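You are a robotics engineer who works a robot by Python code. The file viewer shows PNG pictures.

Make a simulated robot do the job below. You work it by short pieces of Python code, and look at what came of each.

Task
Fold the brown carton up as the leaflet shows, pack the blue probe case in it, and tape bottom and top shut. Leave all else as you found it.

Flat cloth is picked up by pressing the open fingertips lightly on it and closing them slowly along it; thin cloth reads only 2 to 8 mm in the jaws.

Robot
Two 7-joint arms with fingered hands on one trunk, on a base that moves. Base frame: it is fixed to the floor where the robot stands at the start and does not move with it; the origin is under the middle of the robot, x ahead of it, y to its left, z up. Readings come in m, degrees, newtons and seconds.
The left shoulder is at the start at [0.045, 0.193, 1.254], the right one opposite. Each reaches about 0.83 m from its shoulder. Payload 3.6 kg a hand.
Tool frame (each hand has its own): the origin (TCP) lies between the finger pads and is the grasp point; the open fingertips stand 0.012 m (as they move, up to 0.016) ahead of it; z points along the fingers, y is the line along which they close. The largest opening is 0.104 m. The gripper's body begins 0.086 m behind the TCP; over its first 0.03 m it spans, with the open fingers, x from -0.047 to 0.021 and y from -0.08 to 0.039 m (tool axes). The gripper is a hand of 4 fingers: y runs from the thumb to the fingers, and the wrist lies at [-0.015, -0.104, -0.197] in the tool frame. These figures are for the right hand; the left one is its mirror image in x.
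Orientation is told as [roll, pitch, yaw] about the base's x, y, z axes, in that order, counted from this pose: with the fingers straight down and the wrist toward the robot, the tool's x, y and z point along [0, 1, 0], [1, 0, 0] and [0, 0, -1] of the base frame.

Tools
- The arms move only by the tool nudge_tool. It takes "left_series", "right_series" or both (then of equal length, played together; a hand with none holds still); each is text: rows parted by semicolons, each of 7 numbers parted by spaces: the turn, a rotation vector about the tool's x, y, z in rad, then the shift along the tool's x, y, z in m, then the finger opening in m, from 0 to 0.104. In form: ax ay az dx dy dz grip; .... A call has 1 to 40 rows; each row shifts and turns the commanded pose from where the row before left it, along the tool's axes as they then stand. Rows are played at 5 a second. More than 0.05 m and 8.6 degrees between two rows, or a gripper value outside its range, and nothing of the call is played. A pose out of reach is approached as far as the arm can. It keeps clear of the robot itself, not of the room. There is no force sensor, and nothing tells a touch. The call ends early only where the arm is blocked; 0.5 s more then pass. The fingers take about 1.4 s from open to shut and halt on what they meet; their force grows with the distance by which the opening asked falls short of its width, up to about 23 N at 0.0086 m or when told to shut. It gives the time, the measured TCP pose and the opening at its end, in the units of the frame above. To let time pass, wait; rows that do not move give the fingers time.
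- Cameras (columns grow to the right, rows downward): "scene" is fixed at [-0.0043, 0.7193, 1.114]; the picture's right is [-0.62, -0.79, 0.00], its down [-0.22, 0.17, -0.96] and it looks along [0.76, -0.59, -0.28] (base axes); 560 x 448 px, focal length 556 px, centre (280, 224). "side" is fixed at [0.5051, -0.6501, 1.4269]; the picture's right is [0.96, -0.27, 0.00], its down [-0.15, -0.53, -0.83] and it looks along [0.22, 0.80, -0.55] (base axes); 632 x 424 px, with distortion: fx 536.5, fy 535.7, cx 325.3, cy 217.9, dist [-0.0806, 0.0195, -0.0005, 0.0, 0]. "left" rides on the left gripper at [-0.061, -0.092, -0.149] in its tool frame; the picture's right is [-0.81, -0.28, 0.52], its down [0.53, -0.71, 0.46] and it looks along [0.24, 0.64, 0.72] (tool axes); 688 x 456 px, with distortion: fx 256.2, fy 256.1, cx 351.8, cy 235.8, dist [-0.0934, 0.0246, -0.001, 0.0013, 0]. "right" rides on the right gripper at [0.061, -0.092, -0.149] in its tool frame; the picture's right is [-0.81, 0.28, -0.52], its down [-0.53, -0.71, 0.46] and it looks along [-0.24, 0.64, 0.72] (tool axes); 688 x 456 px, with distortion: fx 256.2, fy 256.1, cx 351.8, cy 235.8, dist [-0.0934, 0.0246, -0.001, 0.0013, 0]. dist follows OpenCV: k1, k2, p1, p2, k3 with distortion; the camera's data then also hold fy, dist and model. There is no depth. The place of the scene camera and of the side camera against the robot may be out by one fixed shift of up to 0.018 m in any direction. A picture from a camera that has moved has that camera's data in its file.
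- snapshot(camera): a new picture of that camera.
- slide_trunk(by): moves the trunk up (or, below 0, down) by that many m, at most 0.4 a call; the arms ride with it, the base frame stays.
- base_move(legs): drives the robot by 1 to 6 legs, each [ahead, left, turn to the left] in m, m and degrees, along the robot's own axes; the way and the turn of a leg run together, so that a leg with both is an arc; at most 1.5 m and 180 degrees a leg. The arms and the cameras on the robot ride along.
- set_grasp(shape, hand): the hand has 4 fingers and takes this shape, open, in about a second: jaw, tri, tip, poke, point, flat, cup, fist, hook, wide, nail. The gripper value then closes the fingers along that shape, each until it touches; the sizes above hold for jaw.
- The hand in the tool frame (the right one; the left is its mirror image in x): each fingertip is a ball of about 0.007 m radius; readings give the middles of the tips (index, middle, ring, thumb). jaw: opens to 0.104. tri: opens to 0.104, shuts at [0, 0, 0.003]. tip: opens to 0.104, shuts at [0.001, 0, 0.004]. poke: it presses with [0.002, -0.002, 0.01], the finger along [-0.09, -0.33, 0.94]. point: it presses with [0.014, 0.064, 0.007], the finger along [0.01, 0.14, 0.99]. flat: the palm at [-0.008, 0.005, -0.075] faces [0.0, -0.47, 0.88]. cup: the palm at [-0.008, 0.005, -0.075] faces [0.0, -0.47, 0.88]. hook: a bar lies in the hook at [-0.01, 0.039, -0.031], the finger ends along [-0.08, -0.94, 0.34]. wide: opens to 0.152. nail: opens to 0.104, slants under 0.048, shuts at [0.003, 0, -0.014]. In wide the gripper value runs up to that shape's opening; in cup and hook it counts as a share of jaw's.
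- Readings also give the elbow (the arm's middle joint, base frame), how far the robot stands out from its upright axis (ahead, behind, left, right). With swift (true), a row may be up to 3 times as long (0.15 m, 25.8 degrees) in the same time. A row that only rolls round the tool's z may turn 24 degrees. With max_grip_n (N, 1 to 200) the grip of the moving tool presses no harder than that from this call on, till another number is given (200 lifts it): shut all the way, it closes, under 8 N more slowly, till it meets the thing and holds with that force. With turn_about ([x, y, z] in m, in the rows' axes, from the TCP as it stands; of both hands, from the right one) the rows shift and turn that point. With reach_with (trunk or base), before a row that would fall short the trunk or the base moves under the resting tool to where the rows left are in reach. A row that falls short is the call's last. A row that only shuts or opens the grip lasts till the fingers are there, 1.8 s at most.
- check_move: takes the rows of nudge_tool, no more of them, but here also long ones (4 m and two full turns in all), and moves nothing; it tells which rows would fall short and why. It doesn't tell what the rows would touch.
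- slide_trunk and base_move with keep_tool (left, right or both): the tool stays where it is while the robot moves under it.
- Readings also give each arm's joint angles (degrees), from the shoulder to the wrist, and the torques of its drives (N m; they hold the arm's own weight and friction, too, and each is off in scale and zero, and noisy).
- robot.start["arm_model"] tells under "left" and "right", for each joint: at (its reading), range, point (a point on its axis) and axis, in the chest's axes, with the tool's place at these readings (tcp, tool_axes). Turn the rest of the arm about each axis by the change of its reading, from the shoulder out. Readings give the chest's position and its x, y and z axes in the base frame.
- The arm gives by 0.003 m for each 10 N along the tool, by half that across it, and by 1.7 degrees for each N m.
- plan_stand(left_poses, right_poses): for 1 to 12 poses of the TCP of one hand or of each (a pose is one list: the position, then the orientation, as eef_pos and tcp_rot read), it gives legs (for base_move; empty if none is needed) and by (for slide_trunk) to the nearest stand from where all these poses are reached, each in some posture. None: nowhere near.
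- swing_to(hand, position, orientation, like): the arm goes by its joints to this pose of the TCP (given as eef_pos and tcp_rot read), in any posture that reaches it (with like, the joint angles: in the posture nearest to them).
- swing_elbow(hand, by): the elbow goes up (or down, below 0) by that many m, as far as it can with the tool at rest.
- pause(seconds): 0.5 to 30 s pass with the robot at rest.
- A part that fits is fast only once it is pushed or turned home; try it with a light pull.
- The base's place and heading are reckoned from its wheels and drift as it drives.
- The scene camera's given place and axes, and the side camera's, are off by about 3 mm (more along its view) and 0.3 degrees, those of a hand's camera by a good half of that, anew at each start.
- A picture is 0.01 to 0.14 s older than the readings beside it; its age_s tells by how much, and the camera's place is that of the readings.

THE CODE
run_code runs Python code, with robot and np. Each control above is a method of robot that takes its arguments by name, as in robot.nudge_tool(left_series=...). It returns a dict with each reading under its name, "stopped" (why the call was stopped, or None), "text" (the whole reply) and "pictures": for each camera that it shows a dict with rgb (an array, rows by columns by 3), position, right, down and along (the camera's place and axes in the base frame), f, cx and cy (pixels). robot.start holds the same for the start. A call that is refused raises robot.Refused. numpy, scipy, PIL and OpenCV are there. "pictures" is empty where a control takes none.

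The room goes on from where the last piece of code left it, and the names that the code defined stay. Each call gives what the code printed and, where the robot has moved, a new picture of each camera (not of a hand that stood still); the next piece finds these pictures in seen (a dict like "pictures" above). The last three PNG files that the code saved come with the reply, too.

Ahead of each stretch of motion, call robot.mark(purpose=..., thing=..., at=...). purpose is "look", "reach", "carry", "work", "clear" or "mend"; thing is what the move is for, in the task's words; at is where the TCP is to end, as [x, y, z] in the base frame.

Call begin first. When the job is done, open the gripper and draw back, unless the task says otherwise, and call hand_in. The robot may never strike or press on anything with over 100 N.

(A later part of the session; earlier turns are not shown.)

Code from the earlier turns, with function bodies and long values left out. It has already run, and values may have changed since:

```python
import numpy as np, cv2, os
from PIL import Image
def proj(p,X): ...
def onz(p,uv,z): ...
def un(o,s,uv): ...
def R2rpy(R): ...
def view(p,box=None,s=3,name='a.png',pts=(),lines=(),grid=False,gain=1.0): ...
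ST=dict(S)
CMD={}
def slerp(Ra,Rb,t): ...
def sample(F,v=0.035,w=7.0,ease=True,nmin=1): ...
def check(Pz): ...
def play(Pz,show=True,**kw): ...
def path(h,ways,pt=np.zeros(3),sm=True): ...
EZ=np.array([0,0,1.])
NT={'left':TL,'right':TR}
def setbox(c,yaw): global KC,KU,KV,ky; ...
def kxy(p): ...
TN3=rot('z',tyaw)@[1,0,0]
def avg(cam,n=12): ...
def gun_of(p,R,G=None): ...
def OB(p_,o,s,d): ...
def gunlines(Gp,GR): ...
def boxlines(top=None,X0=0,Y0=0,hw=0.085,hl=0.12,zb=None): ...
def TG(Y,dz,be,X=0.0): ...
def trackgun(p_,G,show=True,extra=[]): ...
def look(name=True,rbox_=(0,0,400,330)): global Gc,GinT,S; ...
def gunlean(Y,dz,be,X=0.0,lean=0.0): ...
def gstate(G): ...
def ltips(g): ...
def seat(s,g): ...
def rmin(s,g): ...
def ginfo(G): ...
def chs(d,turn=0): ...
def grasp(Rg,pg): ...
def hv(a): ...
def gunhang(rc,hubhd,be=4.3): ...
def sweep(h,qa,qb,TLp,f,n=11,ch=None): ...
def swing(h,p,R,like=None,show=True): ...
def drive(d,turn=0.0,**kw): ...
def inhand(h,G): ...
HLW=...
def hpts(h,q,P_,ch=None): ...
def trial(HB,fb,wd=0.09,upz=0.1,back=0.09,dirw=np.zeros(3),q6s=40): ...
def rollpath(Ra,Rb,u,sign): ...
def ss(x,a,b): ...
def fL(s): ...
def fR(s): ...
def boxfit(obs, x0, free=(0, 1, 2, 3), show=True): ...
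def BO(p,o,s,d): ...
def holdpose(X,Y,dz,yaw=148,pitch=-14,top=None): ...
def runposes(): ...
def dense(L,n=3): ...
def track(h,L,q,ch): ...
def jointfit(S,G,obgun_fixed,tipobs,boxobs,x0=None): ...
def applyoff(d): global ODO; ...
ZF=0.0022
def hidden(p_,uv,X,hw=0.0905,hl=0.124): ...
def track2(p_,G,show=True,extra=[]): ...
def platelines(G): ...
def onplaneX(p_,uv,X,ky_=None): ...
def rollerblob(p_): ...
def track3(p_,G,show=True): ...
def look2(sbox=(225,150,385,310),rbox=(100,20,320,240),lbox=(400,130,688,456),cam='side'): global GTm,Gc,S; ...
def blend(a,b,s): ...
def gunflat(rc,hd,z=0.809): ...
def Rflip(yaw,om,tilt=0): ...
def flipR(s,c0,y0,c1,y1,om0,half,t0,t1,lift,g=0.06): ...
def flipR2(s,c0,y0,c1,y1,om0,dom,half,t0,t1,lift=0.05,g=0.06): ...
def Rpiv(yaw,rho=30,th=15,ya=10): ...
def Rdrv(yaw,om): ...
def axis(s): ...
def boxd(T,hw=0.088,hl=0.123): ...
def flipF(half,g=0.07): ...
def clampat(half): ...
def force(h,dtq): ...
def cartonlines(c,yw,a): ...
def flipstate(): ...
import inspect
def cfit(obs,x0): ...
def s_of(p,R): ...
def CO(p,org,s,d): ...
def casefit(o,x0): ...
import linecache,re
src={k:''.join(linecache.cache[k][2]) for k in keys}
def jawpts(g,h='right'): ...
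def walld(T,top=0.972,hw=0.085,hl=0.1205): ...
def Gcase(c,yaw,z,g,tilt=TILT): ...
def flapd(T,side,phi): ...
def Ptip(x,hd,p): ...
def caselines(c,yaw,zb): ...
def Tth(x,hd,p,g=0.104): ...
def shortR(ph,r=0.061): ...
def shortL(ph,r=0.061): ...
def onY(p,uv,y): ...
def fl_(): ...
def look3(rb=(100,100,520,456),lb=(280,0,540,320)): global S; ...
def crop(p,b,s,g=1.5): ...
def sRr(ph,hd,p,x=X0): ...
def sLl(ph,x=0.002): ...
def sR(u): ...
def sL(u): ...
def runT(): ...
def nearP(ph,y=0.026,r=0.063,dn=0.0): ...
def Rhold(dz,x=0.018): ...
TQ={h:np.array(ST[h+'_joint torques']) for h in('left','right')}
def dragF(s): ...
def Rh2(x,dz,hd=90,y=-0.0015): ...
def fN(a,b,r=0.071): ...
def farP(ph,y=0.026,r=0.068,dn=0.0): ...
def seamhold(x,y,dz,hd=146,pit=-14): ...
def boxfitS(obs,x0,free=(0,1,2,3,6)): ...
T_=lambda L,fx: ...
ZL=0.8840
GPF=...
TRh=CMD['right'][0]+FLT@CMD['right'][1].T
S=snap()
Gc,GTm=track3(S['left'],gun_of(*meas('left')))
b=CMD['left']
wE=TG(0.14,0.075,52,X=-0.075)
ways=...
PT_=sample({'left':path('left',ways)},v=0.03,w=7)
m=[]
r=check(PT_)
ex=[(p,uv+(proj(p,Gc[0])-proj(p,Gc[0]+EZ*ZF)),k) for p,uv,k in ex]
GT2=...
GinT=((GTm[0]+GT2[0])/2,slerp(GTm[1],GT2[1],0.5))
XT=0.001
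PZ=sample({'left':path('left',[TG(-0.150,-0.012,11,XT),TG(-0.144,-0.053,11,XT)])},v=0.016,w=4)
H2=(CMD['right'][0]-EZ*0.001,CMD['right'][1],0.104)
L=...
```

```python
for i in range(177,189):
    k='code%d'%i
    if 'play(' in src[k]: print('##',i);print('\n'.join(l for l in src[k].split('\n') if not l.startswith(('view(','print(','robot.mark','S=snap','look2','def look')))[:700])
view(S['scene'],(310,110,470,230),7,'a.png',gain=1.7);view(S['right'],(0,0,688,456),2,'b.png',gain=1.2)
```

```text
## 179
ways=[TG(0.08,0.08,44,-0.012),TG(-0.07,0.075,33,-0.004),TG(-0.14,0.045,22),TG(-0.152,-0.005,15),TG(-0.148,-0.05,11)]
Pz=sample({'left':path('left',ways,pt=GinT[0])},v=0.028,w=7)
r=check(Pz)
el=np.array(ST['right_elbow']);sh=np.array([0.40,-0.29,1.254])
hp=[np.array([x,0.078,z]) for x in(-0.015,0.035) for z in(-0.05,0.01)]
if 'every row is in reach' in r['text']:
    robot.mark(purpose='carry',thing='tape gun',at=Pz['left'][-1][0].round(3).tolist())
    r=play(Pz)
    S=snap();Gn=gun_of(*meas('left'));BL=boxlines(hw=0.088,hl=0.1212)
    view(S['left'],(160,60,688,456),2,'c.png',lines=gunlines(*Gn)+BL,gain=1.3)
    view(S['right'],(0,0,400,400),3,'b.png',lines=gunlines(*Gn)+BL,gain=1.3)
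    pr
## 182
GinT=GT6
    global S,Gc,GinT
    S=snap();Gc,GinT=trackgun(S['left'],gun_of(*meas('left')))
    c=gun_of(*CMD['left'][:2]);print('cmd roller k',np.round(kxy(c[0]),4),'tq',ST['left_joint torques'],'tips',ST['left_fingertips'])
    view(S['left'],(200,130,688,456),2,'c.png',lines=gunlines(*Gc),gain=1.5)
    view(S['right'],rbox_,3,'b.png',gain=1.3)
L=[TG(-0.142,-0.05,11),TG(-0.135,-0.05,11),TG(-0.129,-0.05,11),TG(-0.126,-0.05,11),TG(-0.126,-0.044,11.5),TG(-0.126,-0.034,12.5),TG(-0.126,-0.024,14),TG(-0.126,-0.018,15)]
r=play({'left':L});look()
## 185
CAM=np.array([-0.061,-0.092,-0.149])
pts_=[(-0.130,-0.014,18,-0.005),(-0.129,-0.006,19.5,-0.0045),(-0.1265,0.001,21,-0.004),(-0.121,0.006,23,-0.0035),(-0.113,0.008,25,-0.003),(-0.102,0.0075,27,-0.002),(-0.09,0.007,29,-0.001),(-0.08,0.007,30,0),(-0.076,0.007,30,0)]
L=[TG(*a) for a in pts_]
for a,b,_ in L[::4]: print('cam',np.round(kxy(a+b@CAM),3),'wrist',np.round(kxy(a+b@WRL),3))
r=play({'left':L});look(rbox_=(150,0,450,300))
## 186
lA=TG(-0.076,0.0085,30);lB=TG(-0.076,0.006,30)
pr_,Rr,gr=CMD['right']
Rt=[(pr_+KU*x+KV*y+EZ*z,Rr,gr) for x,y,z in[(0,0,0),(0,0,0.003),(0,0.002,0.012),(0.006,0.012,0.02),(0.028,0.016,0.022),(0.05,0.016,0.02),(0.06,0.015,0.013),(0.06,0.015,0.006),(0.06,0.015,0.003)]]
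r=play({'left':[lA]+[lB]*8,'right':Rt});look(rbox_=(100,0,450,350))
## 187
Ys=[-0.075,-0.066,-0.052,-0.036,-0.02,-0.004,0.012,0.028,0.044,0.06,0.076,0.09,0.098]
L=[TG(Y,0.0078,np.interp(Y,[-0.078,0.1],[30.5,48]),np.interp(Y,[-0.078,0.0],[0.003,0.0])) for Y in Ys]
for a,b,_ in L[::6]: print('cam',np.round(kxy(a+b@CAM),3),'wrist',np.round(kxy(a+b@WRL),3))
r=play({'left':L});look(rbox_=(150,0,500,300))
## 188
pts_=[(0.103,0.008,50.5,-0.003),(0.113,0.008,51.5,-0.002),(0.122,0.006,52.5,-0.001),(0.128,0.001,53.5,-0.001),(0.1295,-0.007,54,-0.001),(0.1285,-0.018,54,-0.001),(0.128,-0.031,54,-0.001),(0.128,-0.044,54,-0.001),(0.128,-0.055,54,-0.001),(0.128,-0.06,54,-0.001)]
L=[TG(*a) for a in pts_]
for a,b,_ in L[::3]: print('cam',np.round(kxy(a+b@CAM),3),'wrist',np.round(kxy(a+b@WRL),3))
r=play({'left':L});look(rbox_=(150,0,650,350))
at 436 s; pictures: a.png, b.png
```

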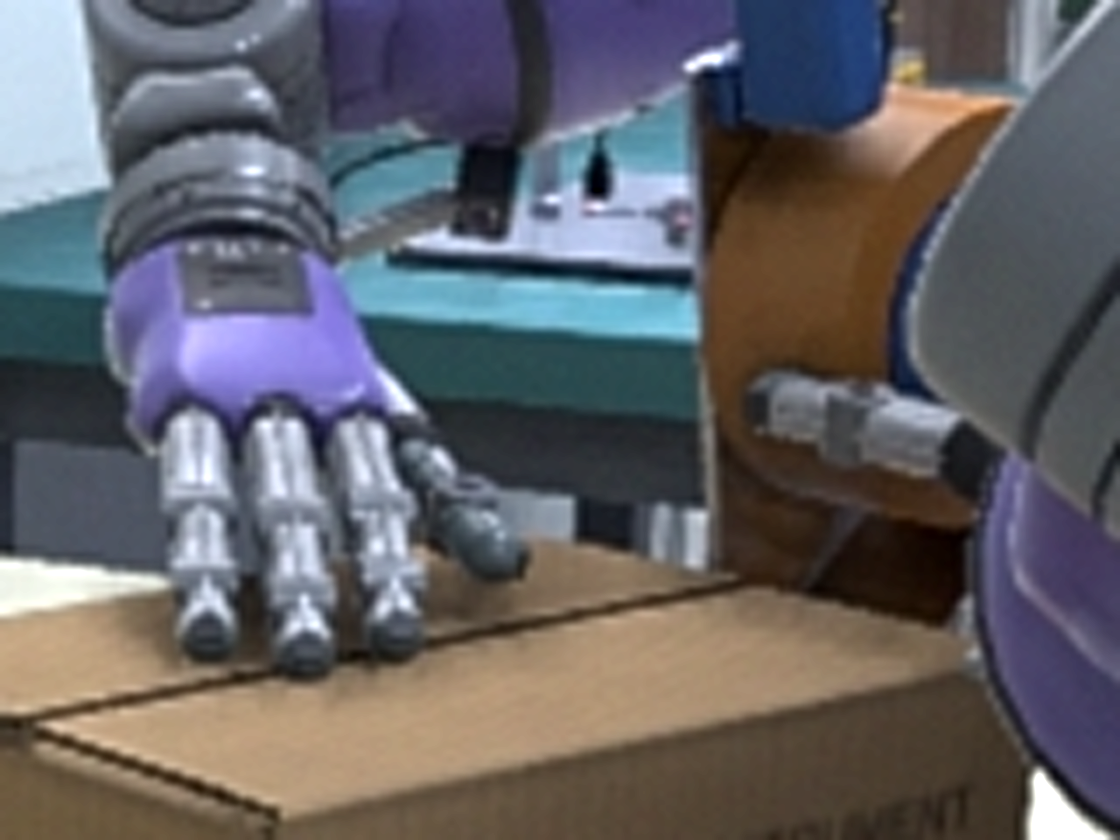

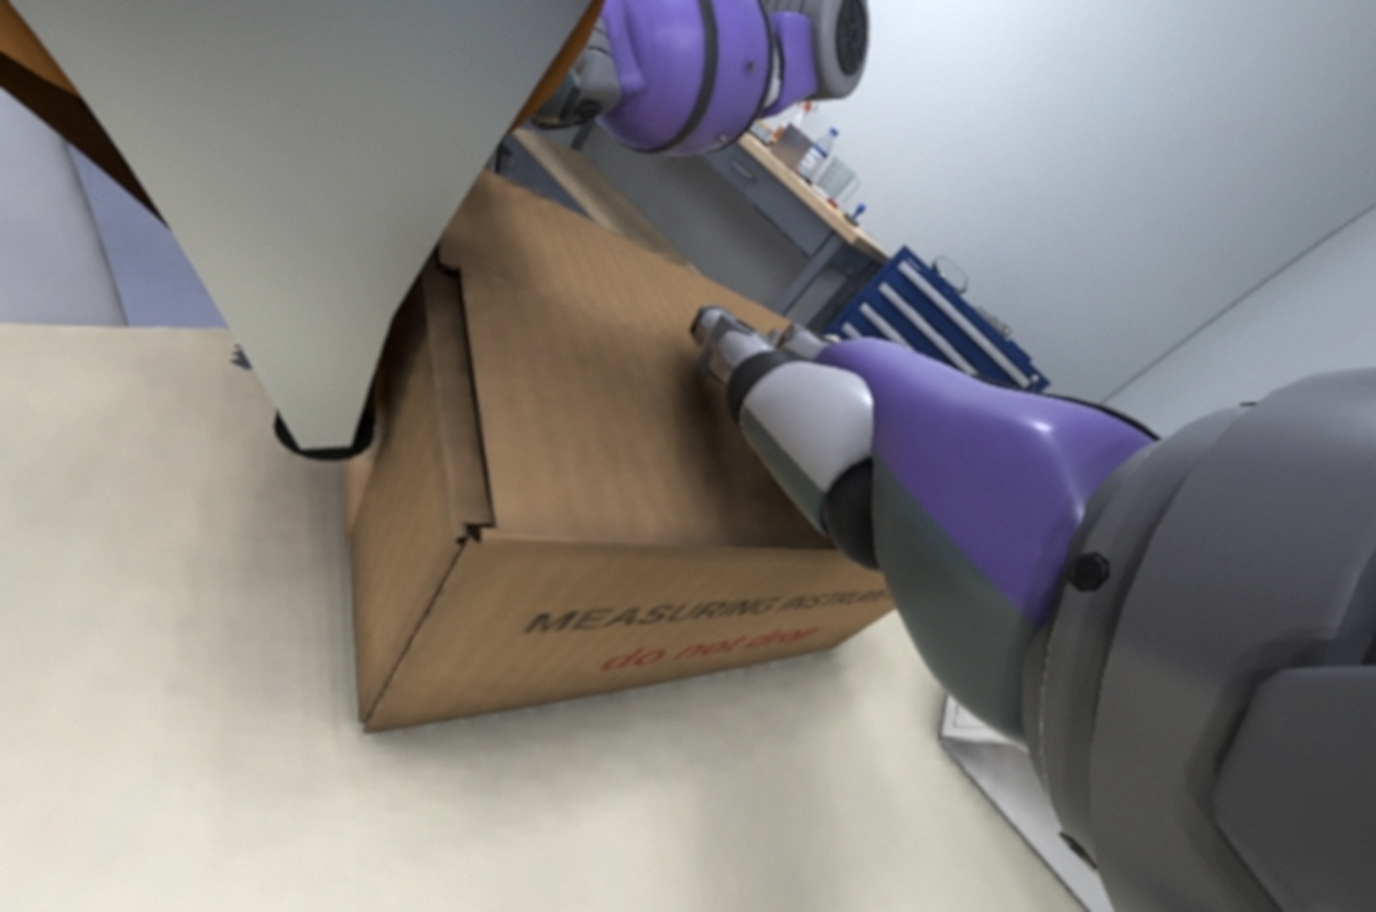

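```python
XT=0.003
way=[(-0.1215,-0.041,11),(-0.122,-0.035,11),(-0.122,-0.028,11),(-0.1225,-0.020,11),(-0.1235,-0.012,11),(-0.1255,-0.005,11),(-0.1265,0.001,11.5),(-0.125,0.0055,12),(-0.121,0.008,13),(-0.1145,0.0085,14.5),(-0.106,0.0085,16),(-0.097,0.008,18),(-0.088,0.0075,19.5),(-0.080,0.007,21),(-0.074,0.0068,22)]
play({'left':[TG(y,dz,b,XT) for y,dz,b in way]});look2(sbox=(220,270,370,380),rbox=(100,0,400,300));fl_()
view(S['scene'],(310,110,470,230),7,'b.png',gain=1.7)
```

```text
t 440.1
left [ 0.6018 -0.0417  1.0072] [ 97.5 -19.6 -93. ] err mm [-1.9 -0.1  2.1] deg [ 0.3 -0.3 -0.2] gap 0.0999 q [69.2, 35.7, -107.5, 114.3, -108.1, -41.5, 71.3]
right [0.6847 0.0227 0.8403] [ -0.6 -16.2 142.4] err mm [-0.8  3.3  6.2] deg [ 1.8  1.4 -0.3] gap 0.0957 q [73.9, 36.4, -77.0, 64.9, -55.2, 69.2, 80.3]
track 45 19 res 0.39 roller in hand [-100.7  -52.3    2.2] roll [ 4.7  4.9 12.5] [-0.1 -5.7 -2.1] | roller k [  5.2 -73.9  11.8] axis [0.007 0.031] beta 21.7
cmd roller k [  3.  -74.    6.8] tqL [8.74, 0.94, 4.52, 3.29, 0.04, -0.42, 0.22] tqR [10.2, 4.38, 0.66, 0.74, -2.44, -0.19, 0.01]
left F [ 2.   4.6 -5.9] [[-0.008, -0.149, 0.142], [-0.007, -0.142, 0.159], [-0.012, -0.136, 0.173], [-0.008, -0.036, 0.11]]
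right F [ -0.1  -4.8 -11. ] [[-0.008, 0.018, 0.011], [-0.004, 0.042, 0.009], [0.016, 0.055, 0.009], [0.012, -0.033, 0.021]]
at 440 s; pictures: scene, left, side, a.png, c.png, b.png
```

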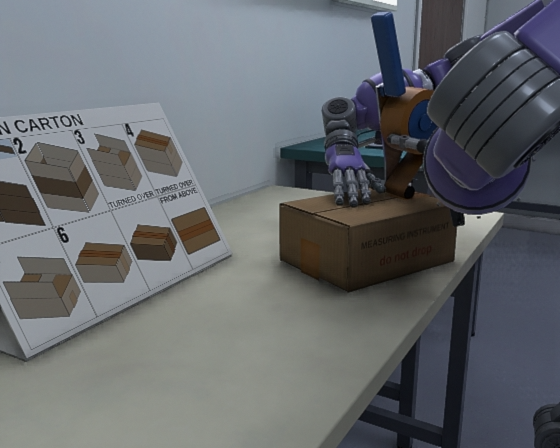

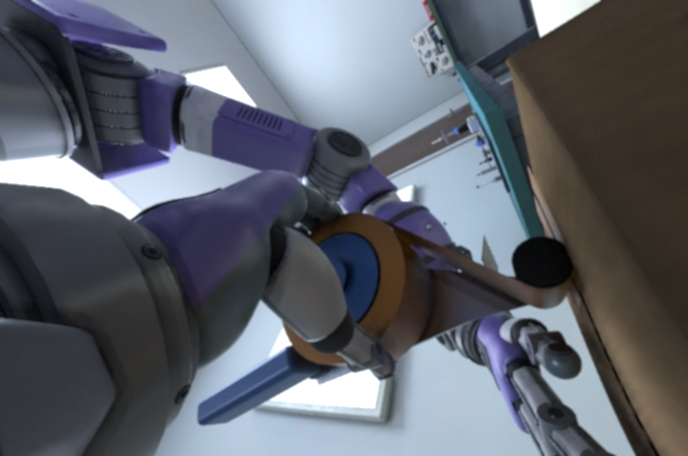

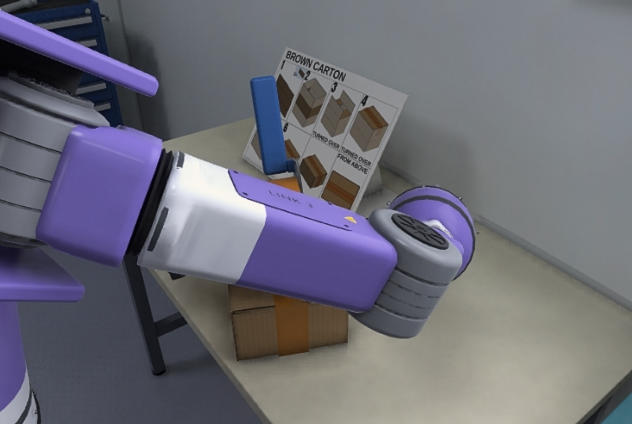

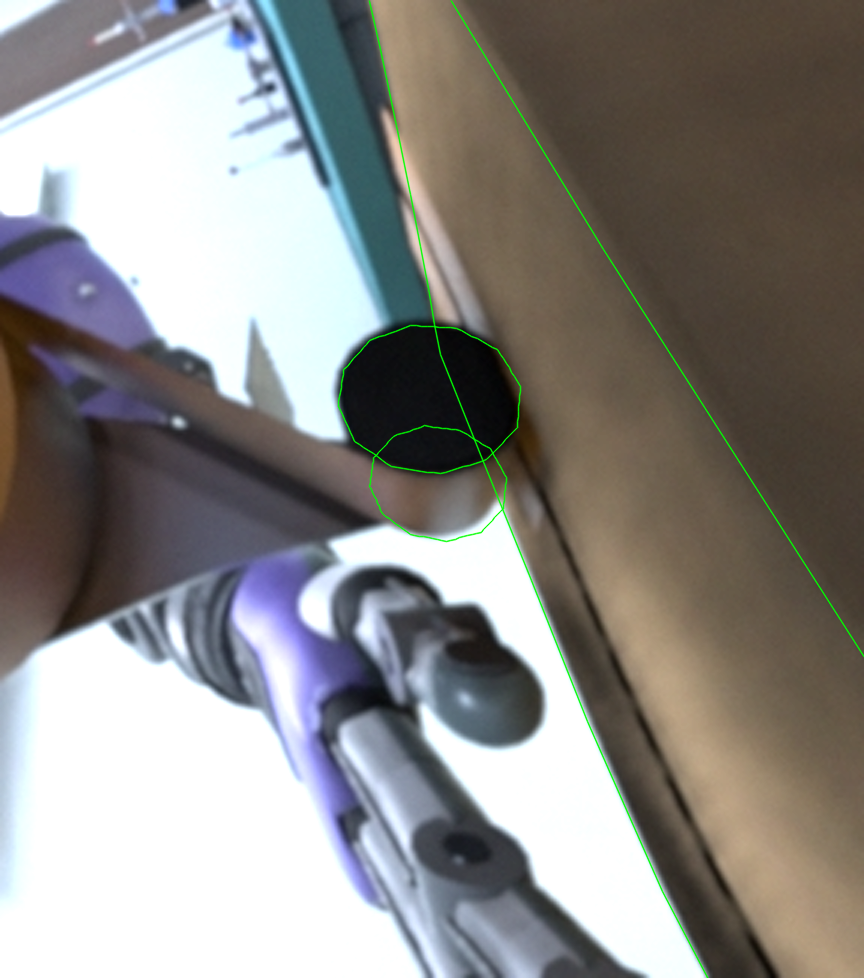

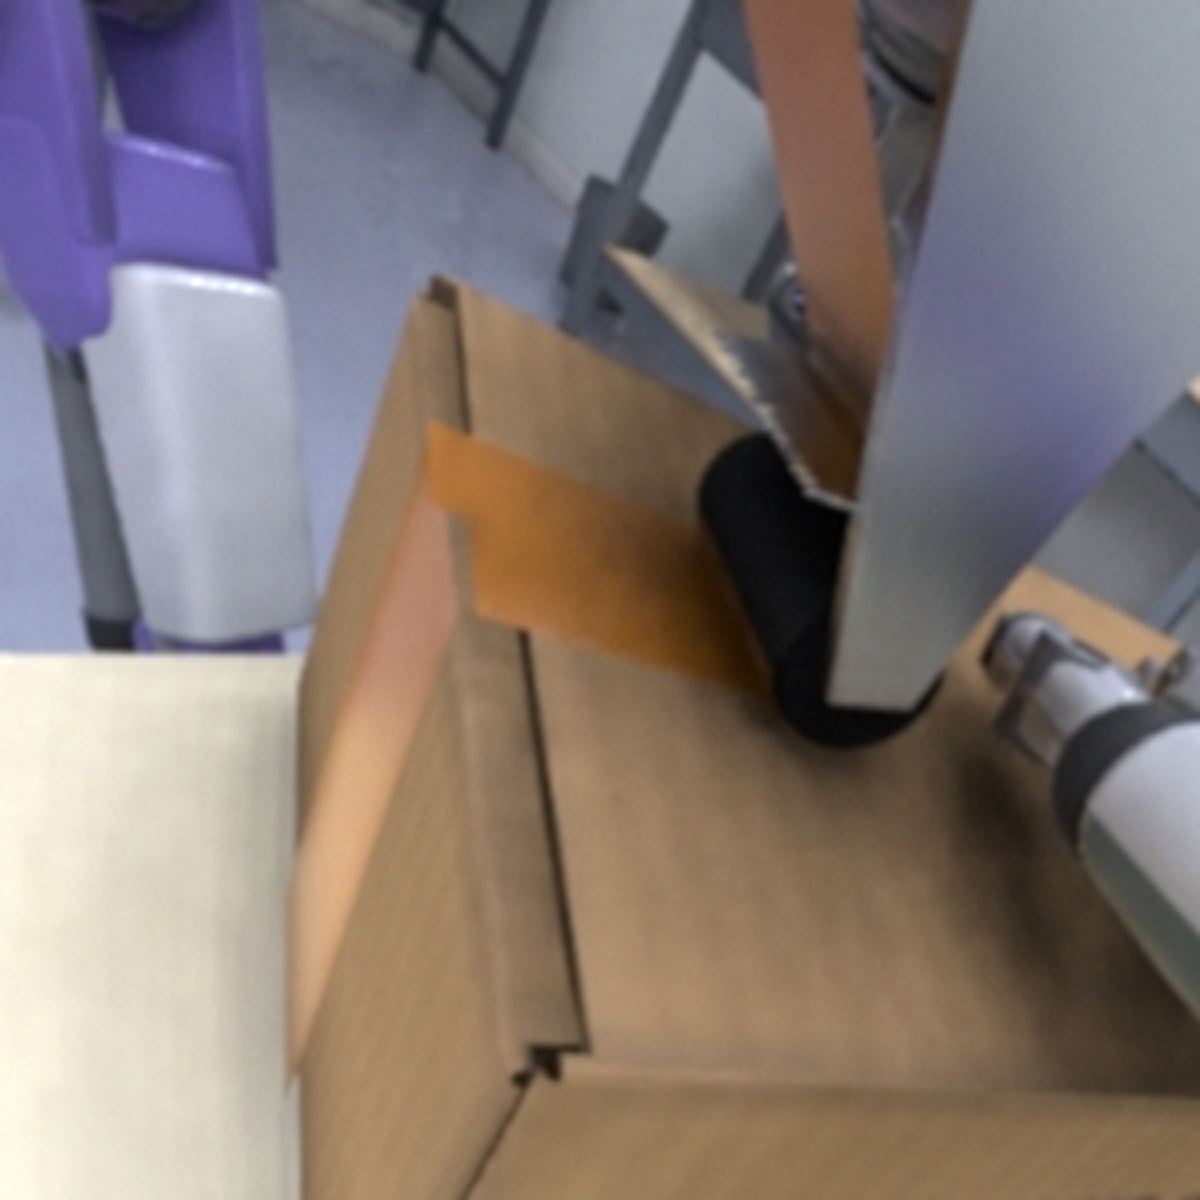

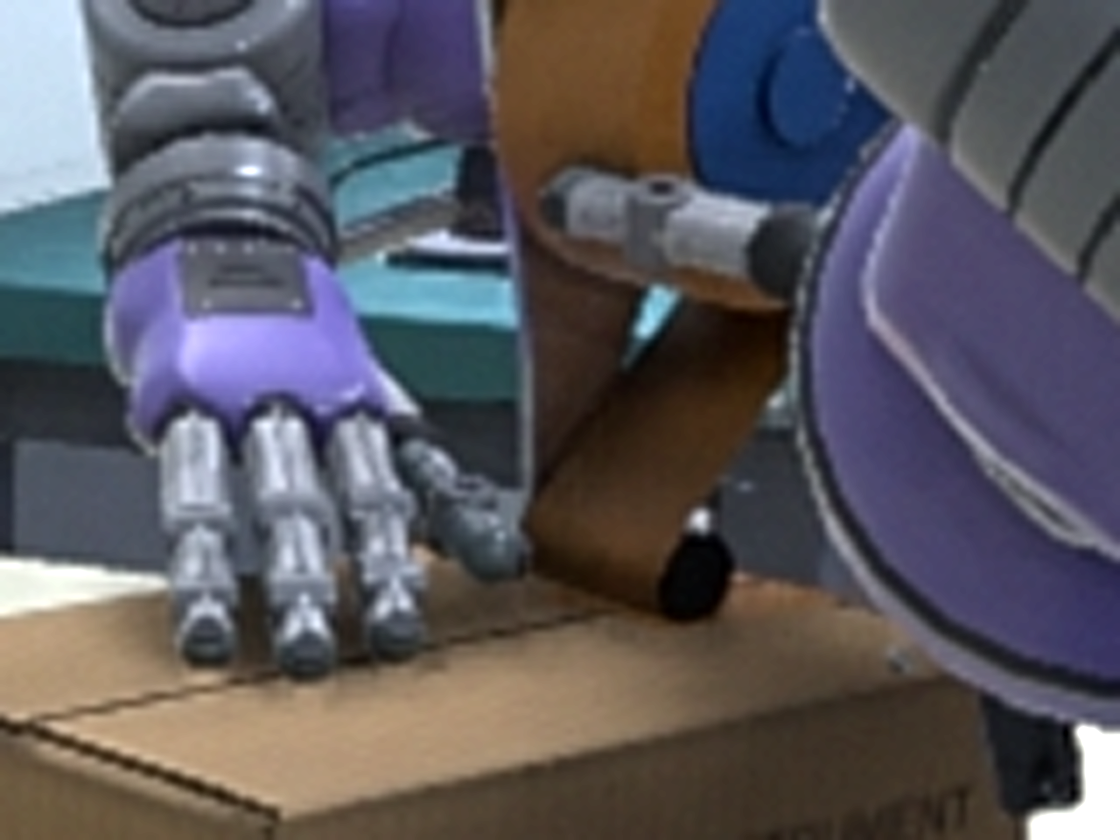

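```python
Sr=avg('right',8);Image.fromarray(crop(Sr,(185,90,255,175),12,1.5)).save('a.png');Ss=avg('side',8);Image.fromarray(crop(Ss,(255,280,335,365),11,1.7)).save('b.png')
for n,uv,z in[('near corner',(430,422),0.001),('mid',(450,513),0.0),('mid2',(470,520),0.001),('far corner',(478,612),0.001),('wall far top',(457,620),-0.004),('far edge at roller',(765,695),0.001),('near edge at roller',(697,522),0.001)]:
    print(n,np.round(kxy(onz(S['right'],un((100,0),4,uv),ZL+z)),4))
```

```text
5.44867156735524
0.6909440011492894
near corner [-0.0191 -0.1218  0.885 ]
mid [ 0.0027 -0.1195  0.884 ]
mid2 [ 0.0046 -0.1173  0.885 ]
far corner [ 0.0256 -0.1174  0.885 ]
wall far top [ 0.0208 -0.1181  0.88  ]
far edge at roller [ 0.0241 -0.0779  0.885 ]
near edge at roller [-0.022  -0.0794  0.885 ]
at 440 s; pictures: a.png, b.png
```

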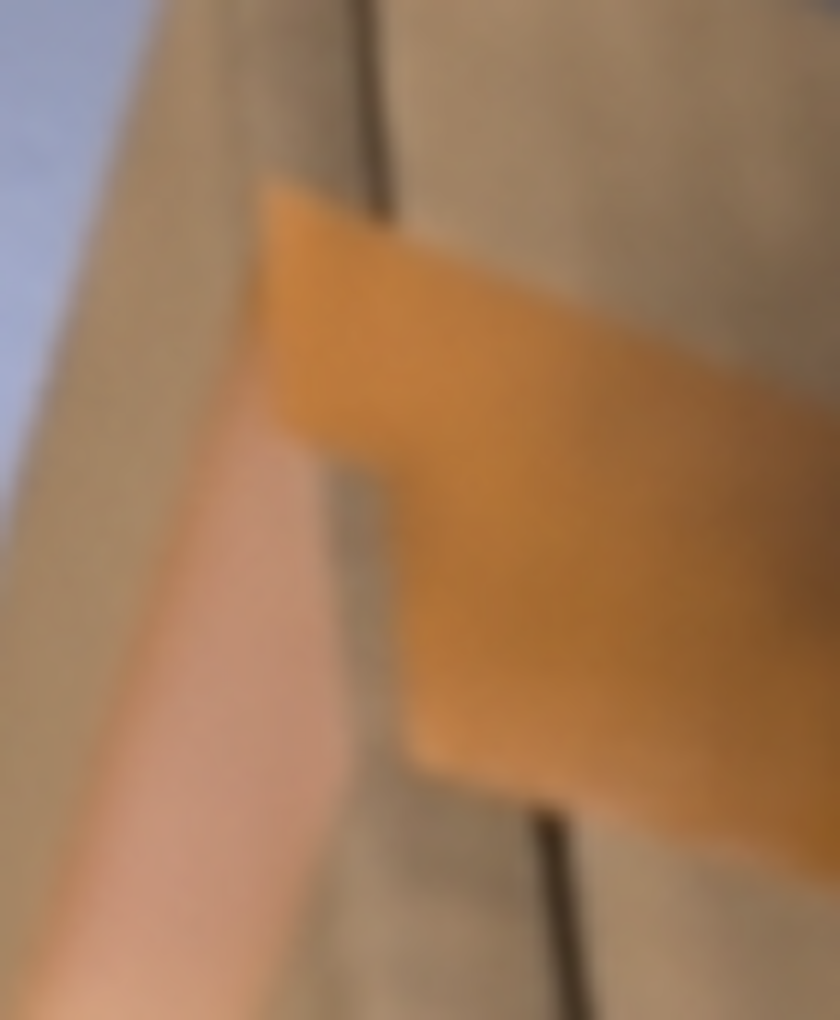

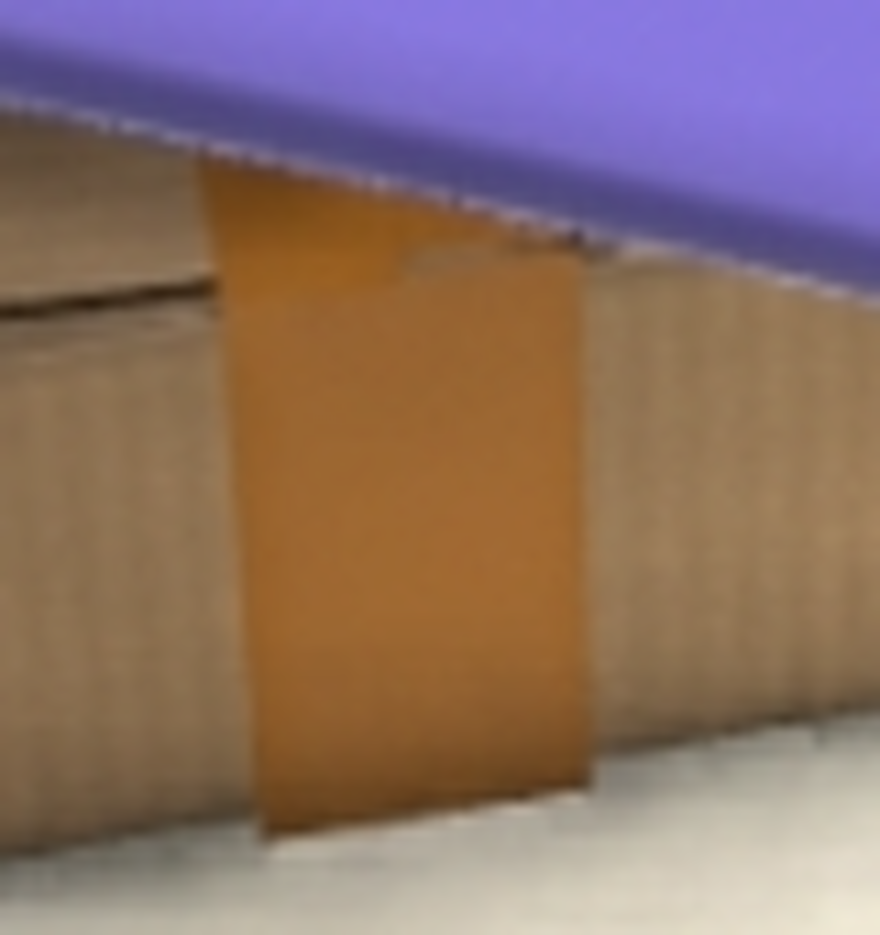

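```python
a=CMD['right'];k0=kxy(a[0]+a[1]@NT['right'])-[0,0,ZL];print(np.round(k0,4),R2rpy(a[1])[2]-ky)
def SH_(x,y,dz,hd=144): return seamhold(x,y,dz,hd)
Rt=[SH_(k0[0],k0[1],0.002,145.5),SH_(k0[0]+0.004,k0[1],0.013,145.5),SH_(0.02,0.038,0.019,145),SH_(0.045,0.034,0.018,144),SH_(0.058,0.031,0.011,143),SH_(0.059,0.03,0.003,143),SH_(0.059,0.03,-0.002,143),SH_(0.059,0.03,-0.005,143)]
lB=TG(-0.074,0.0058,22,XT)
r=check({'right':Rt})
robot.mark(purpose='reach',thing='far long top flap',at=[float(v) for v in Rt[-1][0]])
play({'left':[lB]*len(Rt),'right':Rt});HOLD=Rt[-1]
look2(sbox=(220,270,370,380),rbox=(100,0,400,300));fl_();view(S['scene'],(270,110,470,300),5,'b.png',gain=1.7,lines=[[x+EZ*ZF for x in L] for L in boxlines(hw=0.0865,hl=0.121)])
```

```text
[-0.0043  0.04   -0.0062] 145.5500286441708
8 rows; check: every row is in reach
right fingertips at the last pose, as now bent (base frame): [[0.671, 0.05, 0.883], [0.677, 0.075, 0.88], [0.698, 0.086, 0.88], [0.686, -0.001, 0.895]]
t 442.1
left [ 0.6016 -0.0417  1.0071] [ 97.4 -19.4 -93.1] err mm [-2.1 -0.1  3. ] deg [ 0.5 -0.2 -0.3] gap 0.0999 q [69.2, 35.7, -107.5, 114.3, -108.2, -41.4, 71.1]
right [0.7451 0.003  0.8397] [ -0.4 -15.3 139.9] err mm [-0.1 -0.   4.4] deg [ 1.1  0.7 -0.2] gap 0.0 q [76.7, 32.5, -75.3, 47.0, -53.6, 78.0, 72.5]
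track 43 18 res 0.40 roller in hand [-100.9  -52.     2.6] roll [ 4.8  5.  12.6] [-0.1 -5.6 -2.3] | roller k [  5.3 -73.9  11.8] axis [0.005 0.032] beta 21.7
cmd roller k [  3.  -74.    5.8] tqL [7.78, 1.25, 3.95, 2.96, 0.27, -0.03, 0.35] tqR [11.48, 1.56, 1.13, 1.12, -1.32, -0.4, 0.1]
left F [ 1.4  4.5 -7.7] [[-0.008, -0.149, 0.142], [-0.007, -0.142, 0.159], [-0.013, -0.135, 0.173], [-0.008, -0.036, 0.11]]
right F [ -1.1  -0.8 -10.2] [[0.054, 0.005, 0.011], [0.058, 0.029, 0.01], [0.079, 0.041, 0.01], [0.073, -0.046, 0.02]]
at 442 s; pictures: scene, right, side, a.png, c.png, b.png
```

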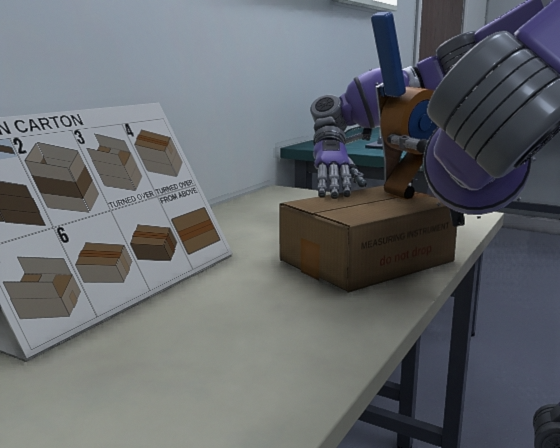

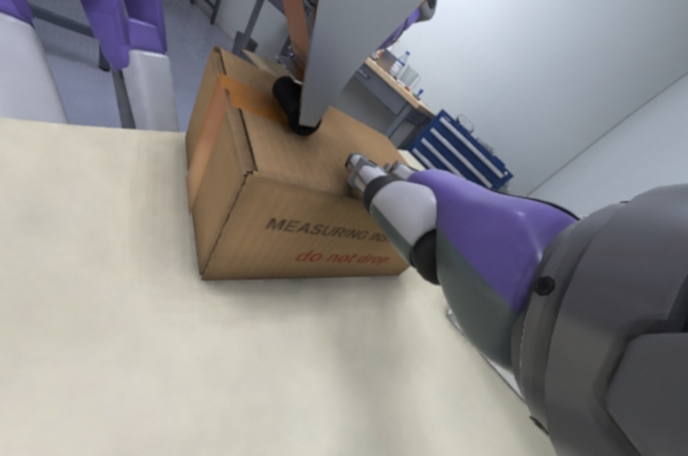

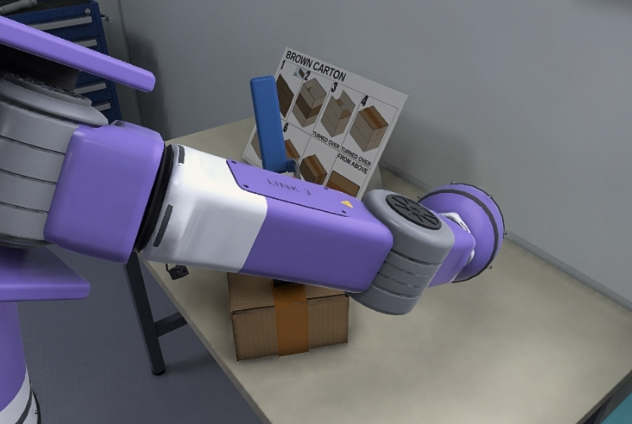

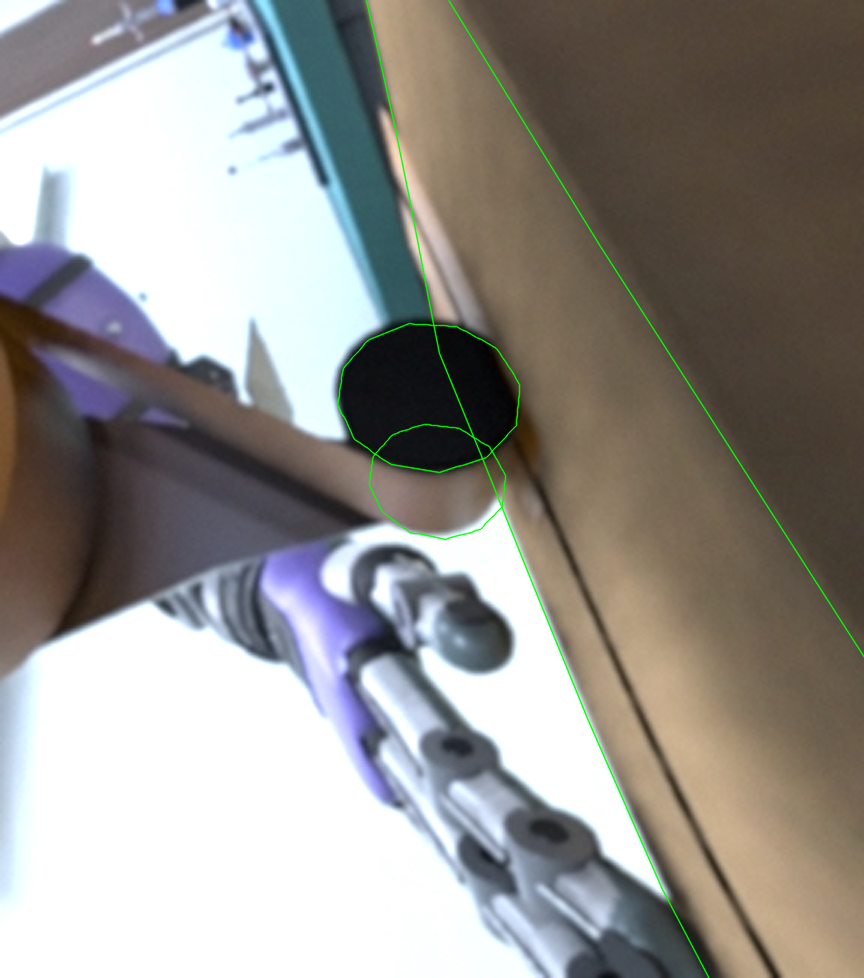

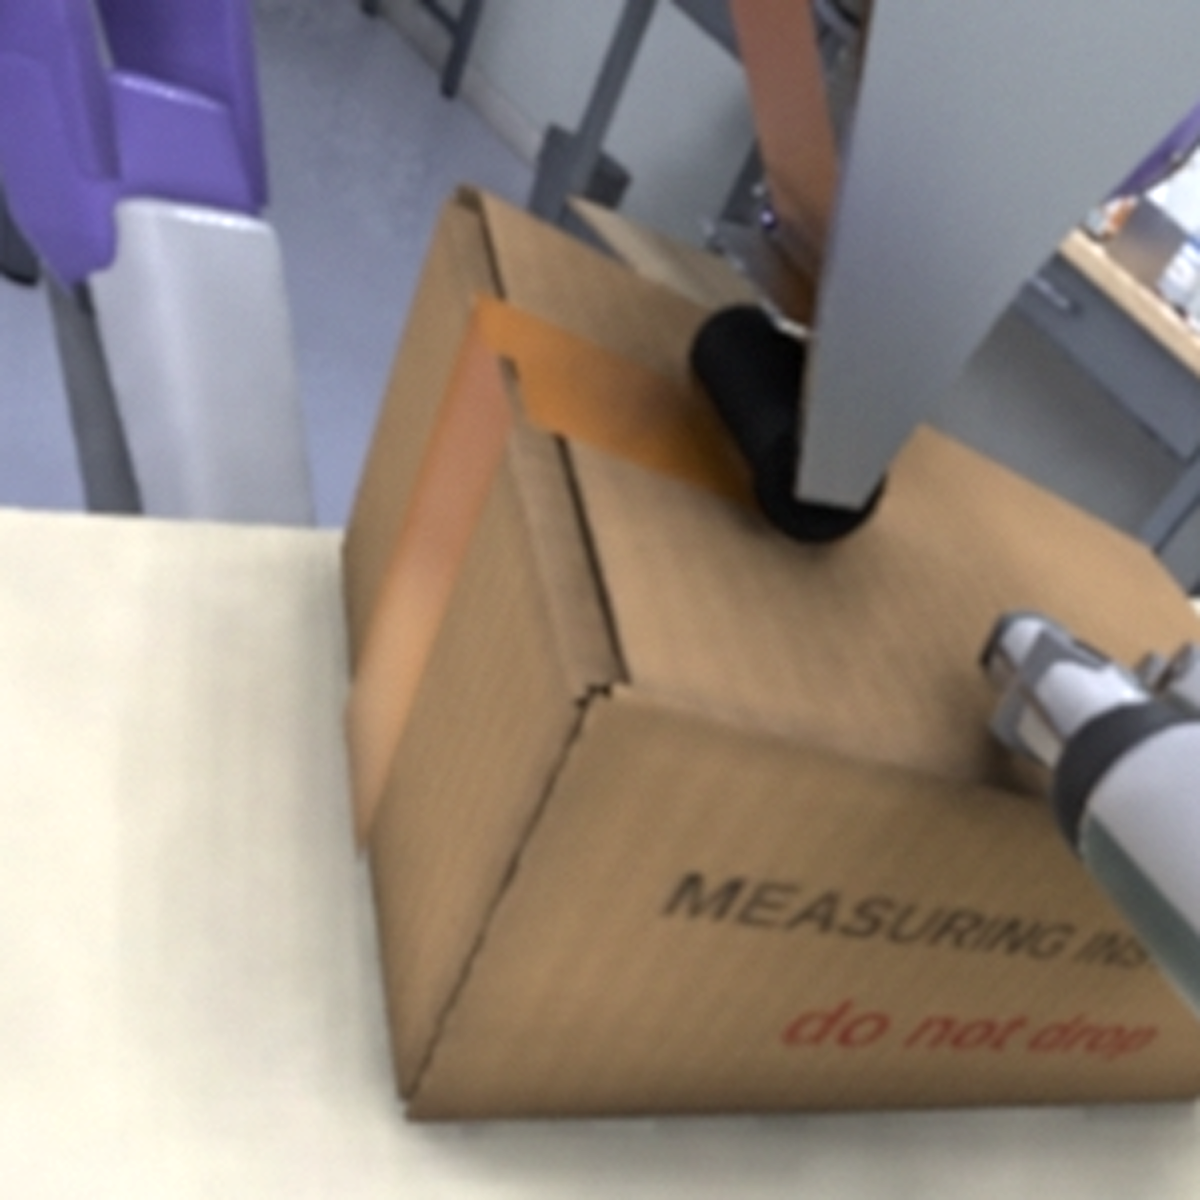

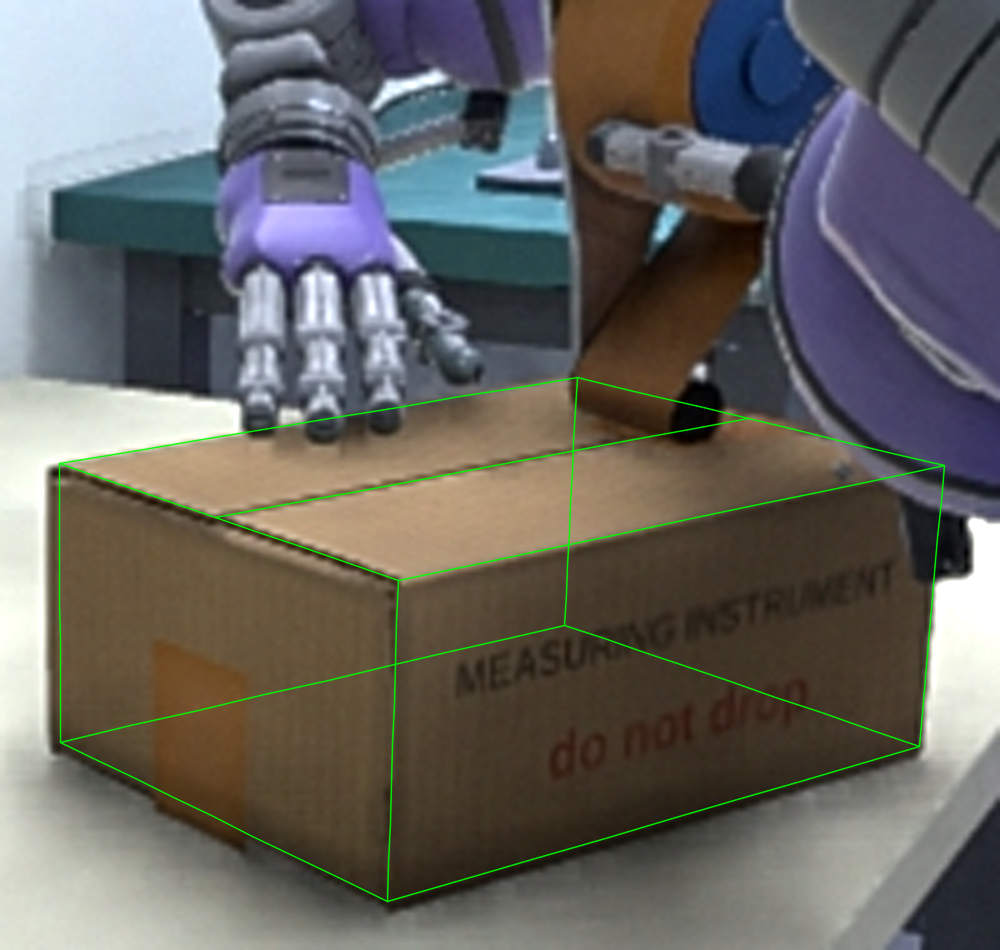

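```python
import inspect
keys=[k for k in linecache.cache if re.match(r'code\d+',k)];keys.sort(key=lambda k:int(k[4:]))
src={k:''.join(linecache.cache[k][2]) for k in keys}
print(len(keys),keys[-1])
for k in keys[-6:-1]:
    print('#####',k); print(src[k][:2500])
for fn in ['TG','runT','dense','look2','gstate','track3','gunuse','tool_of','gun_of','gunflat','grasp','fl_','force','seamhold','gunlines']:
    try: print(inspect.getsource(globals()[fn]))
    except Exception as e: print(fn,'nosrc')
```

```text
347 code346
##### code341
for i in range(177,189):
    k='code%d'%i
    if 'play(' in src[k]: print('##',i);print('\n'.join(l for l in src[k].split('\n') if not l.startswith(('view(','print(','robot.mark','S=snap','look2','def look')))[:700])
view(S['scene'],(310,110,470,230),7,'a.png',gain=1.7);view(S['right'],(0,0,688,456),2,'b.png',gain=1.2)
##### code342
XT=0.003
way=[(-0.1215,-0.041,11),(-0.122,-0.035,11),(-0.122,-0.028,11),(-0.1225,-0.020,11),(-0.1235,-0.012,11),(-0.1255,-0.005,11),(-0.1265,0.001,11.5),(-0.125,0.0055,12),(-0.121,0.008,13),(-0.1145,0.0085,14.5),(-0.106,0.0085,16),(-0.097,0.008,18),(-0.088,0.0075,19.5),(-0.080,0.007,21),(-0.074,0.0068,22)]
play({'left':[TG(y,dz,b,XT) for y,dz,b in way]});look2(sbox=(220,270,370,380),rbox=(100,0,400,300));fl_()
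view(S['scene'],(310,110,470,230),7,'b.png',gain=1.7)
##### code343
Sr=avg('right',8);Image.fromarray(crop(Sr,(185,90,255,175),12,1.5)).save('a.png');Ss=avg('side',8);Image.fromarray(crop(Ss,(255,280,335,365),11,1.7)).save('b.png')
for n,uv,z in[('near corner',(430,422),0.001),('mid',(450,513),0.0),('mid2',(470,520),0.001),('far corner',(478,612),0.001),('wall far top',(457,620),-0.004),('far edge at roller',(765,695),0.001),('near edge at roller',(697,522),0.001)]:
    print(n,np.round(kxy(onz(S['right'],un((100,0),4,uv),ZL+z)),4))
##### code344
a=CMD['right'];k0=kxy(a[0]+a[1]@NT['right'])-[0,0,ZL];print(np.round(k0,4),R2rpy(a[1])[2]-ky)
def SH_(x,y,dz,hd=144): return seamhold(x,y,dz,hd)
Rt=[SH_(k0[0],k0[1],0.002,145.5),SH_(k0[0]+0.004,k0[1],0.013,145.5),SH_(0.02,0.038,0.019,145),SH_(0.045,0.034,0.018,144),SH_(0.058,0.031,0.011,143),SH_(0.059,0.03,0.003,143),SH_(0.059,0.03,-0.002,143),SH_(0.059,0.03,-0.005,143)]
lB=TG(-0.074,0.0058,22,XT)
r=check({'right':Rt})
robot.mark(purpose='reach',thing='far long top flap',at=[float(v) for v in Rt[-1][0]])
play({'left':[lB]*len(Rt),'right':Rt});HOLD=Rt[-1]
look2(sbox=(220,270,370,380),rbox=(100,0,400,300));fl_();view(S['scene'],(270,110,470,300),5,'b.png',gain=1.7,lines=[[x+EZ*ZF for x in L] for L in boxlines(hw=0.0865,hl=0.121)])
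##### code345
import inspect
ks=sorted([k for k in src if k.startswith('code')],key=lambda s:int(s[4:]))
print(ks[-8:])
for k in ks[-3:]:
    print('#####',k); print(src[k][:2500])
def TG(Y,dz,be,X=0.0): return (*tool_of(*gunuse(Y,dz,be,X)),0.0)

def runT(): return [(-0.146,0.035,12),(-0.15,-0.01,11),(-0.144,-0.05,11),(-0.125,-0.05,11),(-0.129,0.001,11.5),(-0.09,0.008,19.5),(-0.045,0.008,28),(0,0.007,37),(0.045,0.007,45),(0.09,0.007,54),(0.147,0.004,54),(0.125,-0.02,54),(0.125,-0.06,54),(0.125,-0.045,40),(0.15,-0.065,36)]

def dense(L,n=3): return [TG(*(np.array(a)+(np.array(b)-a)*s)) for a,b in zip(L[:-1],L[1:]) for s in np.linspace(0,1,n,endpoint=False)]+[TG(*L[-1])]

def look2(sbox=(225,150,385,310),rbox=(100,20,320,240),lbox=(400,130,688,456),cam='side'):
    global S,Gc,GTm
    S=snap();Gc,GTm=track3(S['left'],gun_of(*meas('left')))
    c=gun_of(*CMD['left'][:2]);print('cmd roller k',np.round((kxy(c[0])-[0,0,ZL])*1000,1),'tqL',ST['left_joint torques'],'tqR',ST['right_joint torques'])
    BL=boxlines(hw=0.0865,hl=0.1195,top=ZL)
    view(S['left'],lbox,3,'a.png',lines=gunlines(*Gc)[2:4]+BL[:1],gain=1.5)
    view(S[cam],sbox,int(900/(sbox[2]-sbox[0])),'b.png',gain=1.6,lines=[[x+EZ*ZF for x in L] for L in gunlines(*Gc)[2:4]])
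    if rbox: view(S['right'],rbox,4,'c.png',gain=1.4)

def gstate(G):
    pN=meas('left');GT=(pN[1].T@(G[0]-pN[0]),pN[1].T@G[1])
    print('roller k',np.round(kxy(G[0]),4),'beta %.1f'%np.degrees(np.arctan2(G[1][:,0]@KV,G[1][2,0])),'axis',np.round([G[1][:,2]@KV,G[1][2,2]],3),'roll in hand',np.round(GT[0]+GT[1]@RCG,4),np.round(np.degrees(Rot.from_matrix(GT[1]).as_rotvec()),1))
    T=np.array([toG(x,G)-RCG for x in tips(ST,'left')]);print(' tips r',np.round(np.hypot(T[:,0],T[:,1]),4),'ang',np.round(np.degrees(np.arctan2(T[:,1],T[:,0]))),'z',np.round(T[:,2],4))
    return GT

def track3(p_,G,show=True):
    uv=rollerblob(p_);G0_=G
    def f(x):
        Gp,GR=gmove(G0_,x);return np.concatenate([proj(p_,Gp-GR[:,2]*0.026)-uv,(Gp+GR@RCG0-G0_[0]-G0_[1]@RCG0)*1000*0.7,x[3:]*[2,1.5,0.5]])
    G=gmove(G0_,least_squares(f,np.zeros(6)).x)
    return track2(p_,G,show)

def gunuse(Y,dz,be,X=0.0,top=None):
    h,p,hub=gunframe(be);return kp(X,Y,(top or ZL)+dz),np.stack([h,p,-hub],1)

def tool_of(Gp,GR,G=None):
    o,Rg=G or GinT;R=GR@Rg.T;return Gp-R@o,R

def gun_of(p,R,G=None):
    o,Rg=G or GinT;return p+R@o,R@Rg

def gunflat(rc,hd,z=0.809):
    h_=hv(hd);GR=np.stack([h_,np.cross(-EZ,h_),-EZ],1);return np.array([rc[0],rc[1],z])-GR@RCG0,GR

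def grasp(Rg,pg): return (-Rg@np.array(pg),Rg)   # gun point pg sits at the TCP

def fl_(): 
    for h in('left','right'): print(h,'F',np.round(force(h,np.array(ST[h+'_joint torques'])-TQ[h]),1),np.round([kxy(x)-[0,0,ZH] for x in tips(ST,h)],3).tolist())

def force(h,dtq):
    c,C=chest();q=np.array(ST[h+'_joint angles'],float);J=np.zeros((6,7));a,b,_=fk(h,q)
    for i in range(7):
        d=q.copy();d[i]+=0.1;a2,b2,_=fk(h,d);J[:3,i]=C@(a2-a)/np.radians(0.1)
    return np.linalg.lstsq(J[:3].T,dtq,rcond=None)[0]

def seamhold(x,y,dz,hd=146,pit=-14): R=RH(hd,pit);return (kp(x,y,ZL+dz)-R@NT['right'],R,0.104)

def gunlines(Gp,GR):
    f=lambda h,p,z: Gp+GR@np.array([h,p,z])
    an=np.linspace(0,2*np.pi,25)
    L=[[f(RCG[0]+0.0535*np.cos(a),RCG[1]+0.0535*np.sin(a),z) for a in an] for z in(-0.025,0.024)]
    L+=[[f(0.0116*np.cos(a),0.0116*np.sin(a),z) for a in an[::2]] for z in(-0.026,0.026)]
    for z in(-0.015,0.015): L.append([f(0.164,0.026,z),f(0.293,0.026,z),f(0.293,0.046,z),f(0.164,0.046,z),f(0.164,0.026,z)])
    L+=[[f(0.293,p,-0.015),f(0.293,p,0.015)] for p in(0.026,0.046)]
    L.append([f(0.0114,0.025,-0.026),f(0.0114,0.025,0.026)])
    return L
at 442 s; pictures: none, as the robot has not moved
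```

```python
look2(sbox=(180,200,420,400),rbox=(100,0,400,300));fl_()
print(GinT[0],GTm[0])
```

```text
track 43 18 res 0.38 roller in hand [-100.9  -52.     2.5] roll [ 4.7  5.  12.5] [-0.1 -5.6 -2.3] | roller k [  5.2 -73.9  11.8] axis [0.005 0.032] beta 21.7
cmd roller k [  3.  -74.    5.8] tqL [7.78, 1.25, 3.95, 2.96, 0.27, -0.03, 0.35] tqR [11.48, 1.56, 1.13, 1.12, -1.32, -0.4, 0.1]
left F [ 1.4  4.5 -7.7] [[-0.008, -0.149, 0.142], [-0.007, -0.142, 0.159], [-0.013, -0.135, 0.173], [-0.008, -0.036, 0.11]]
right F [ -1.1  -0.8 -10.2] [[0.054, 0.005, 0.011], [0.058, 0.029, 0.01], [0.079, 0.041, 0.01], [0.073, -0.046, 0.02]]
[-0.1028 -0.0536 -0.0015] [-0.1009 -0.052   0.0025]
at 442 s; pictures: a.png, b.png, c.png
```

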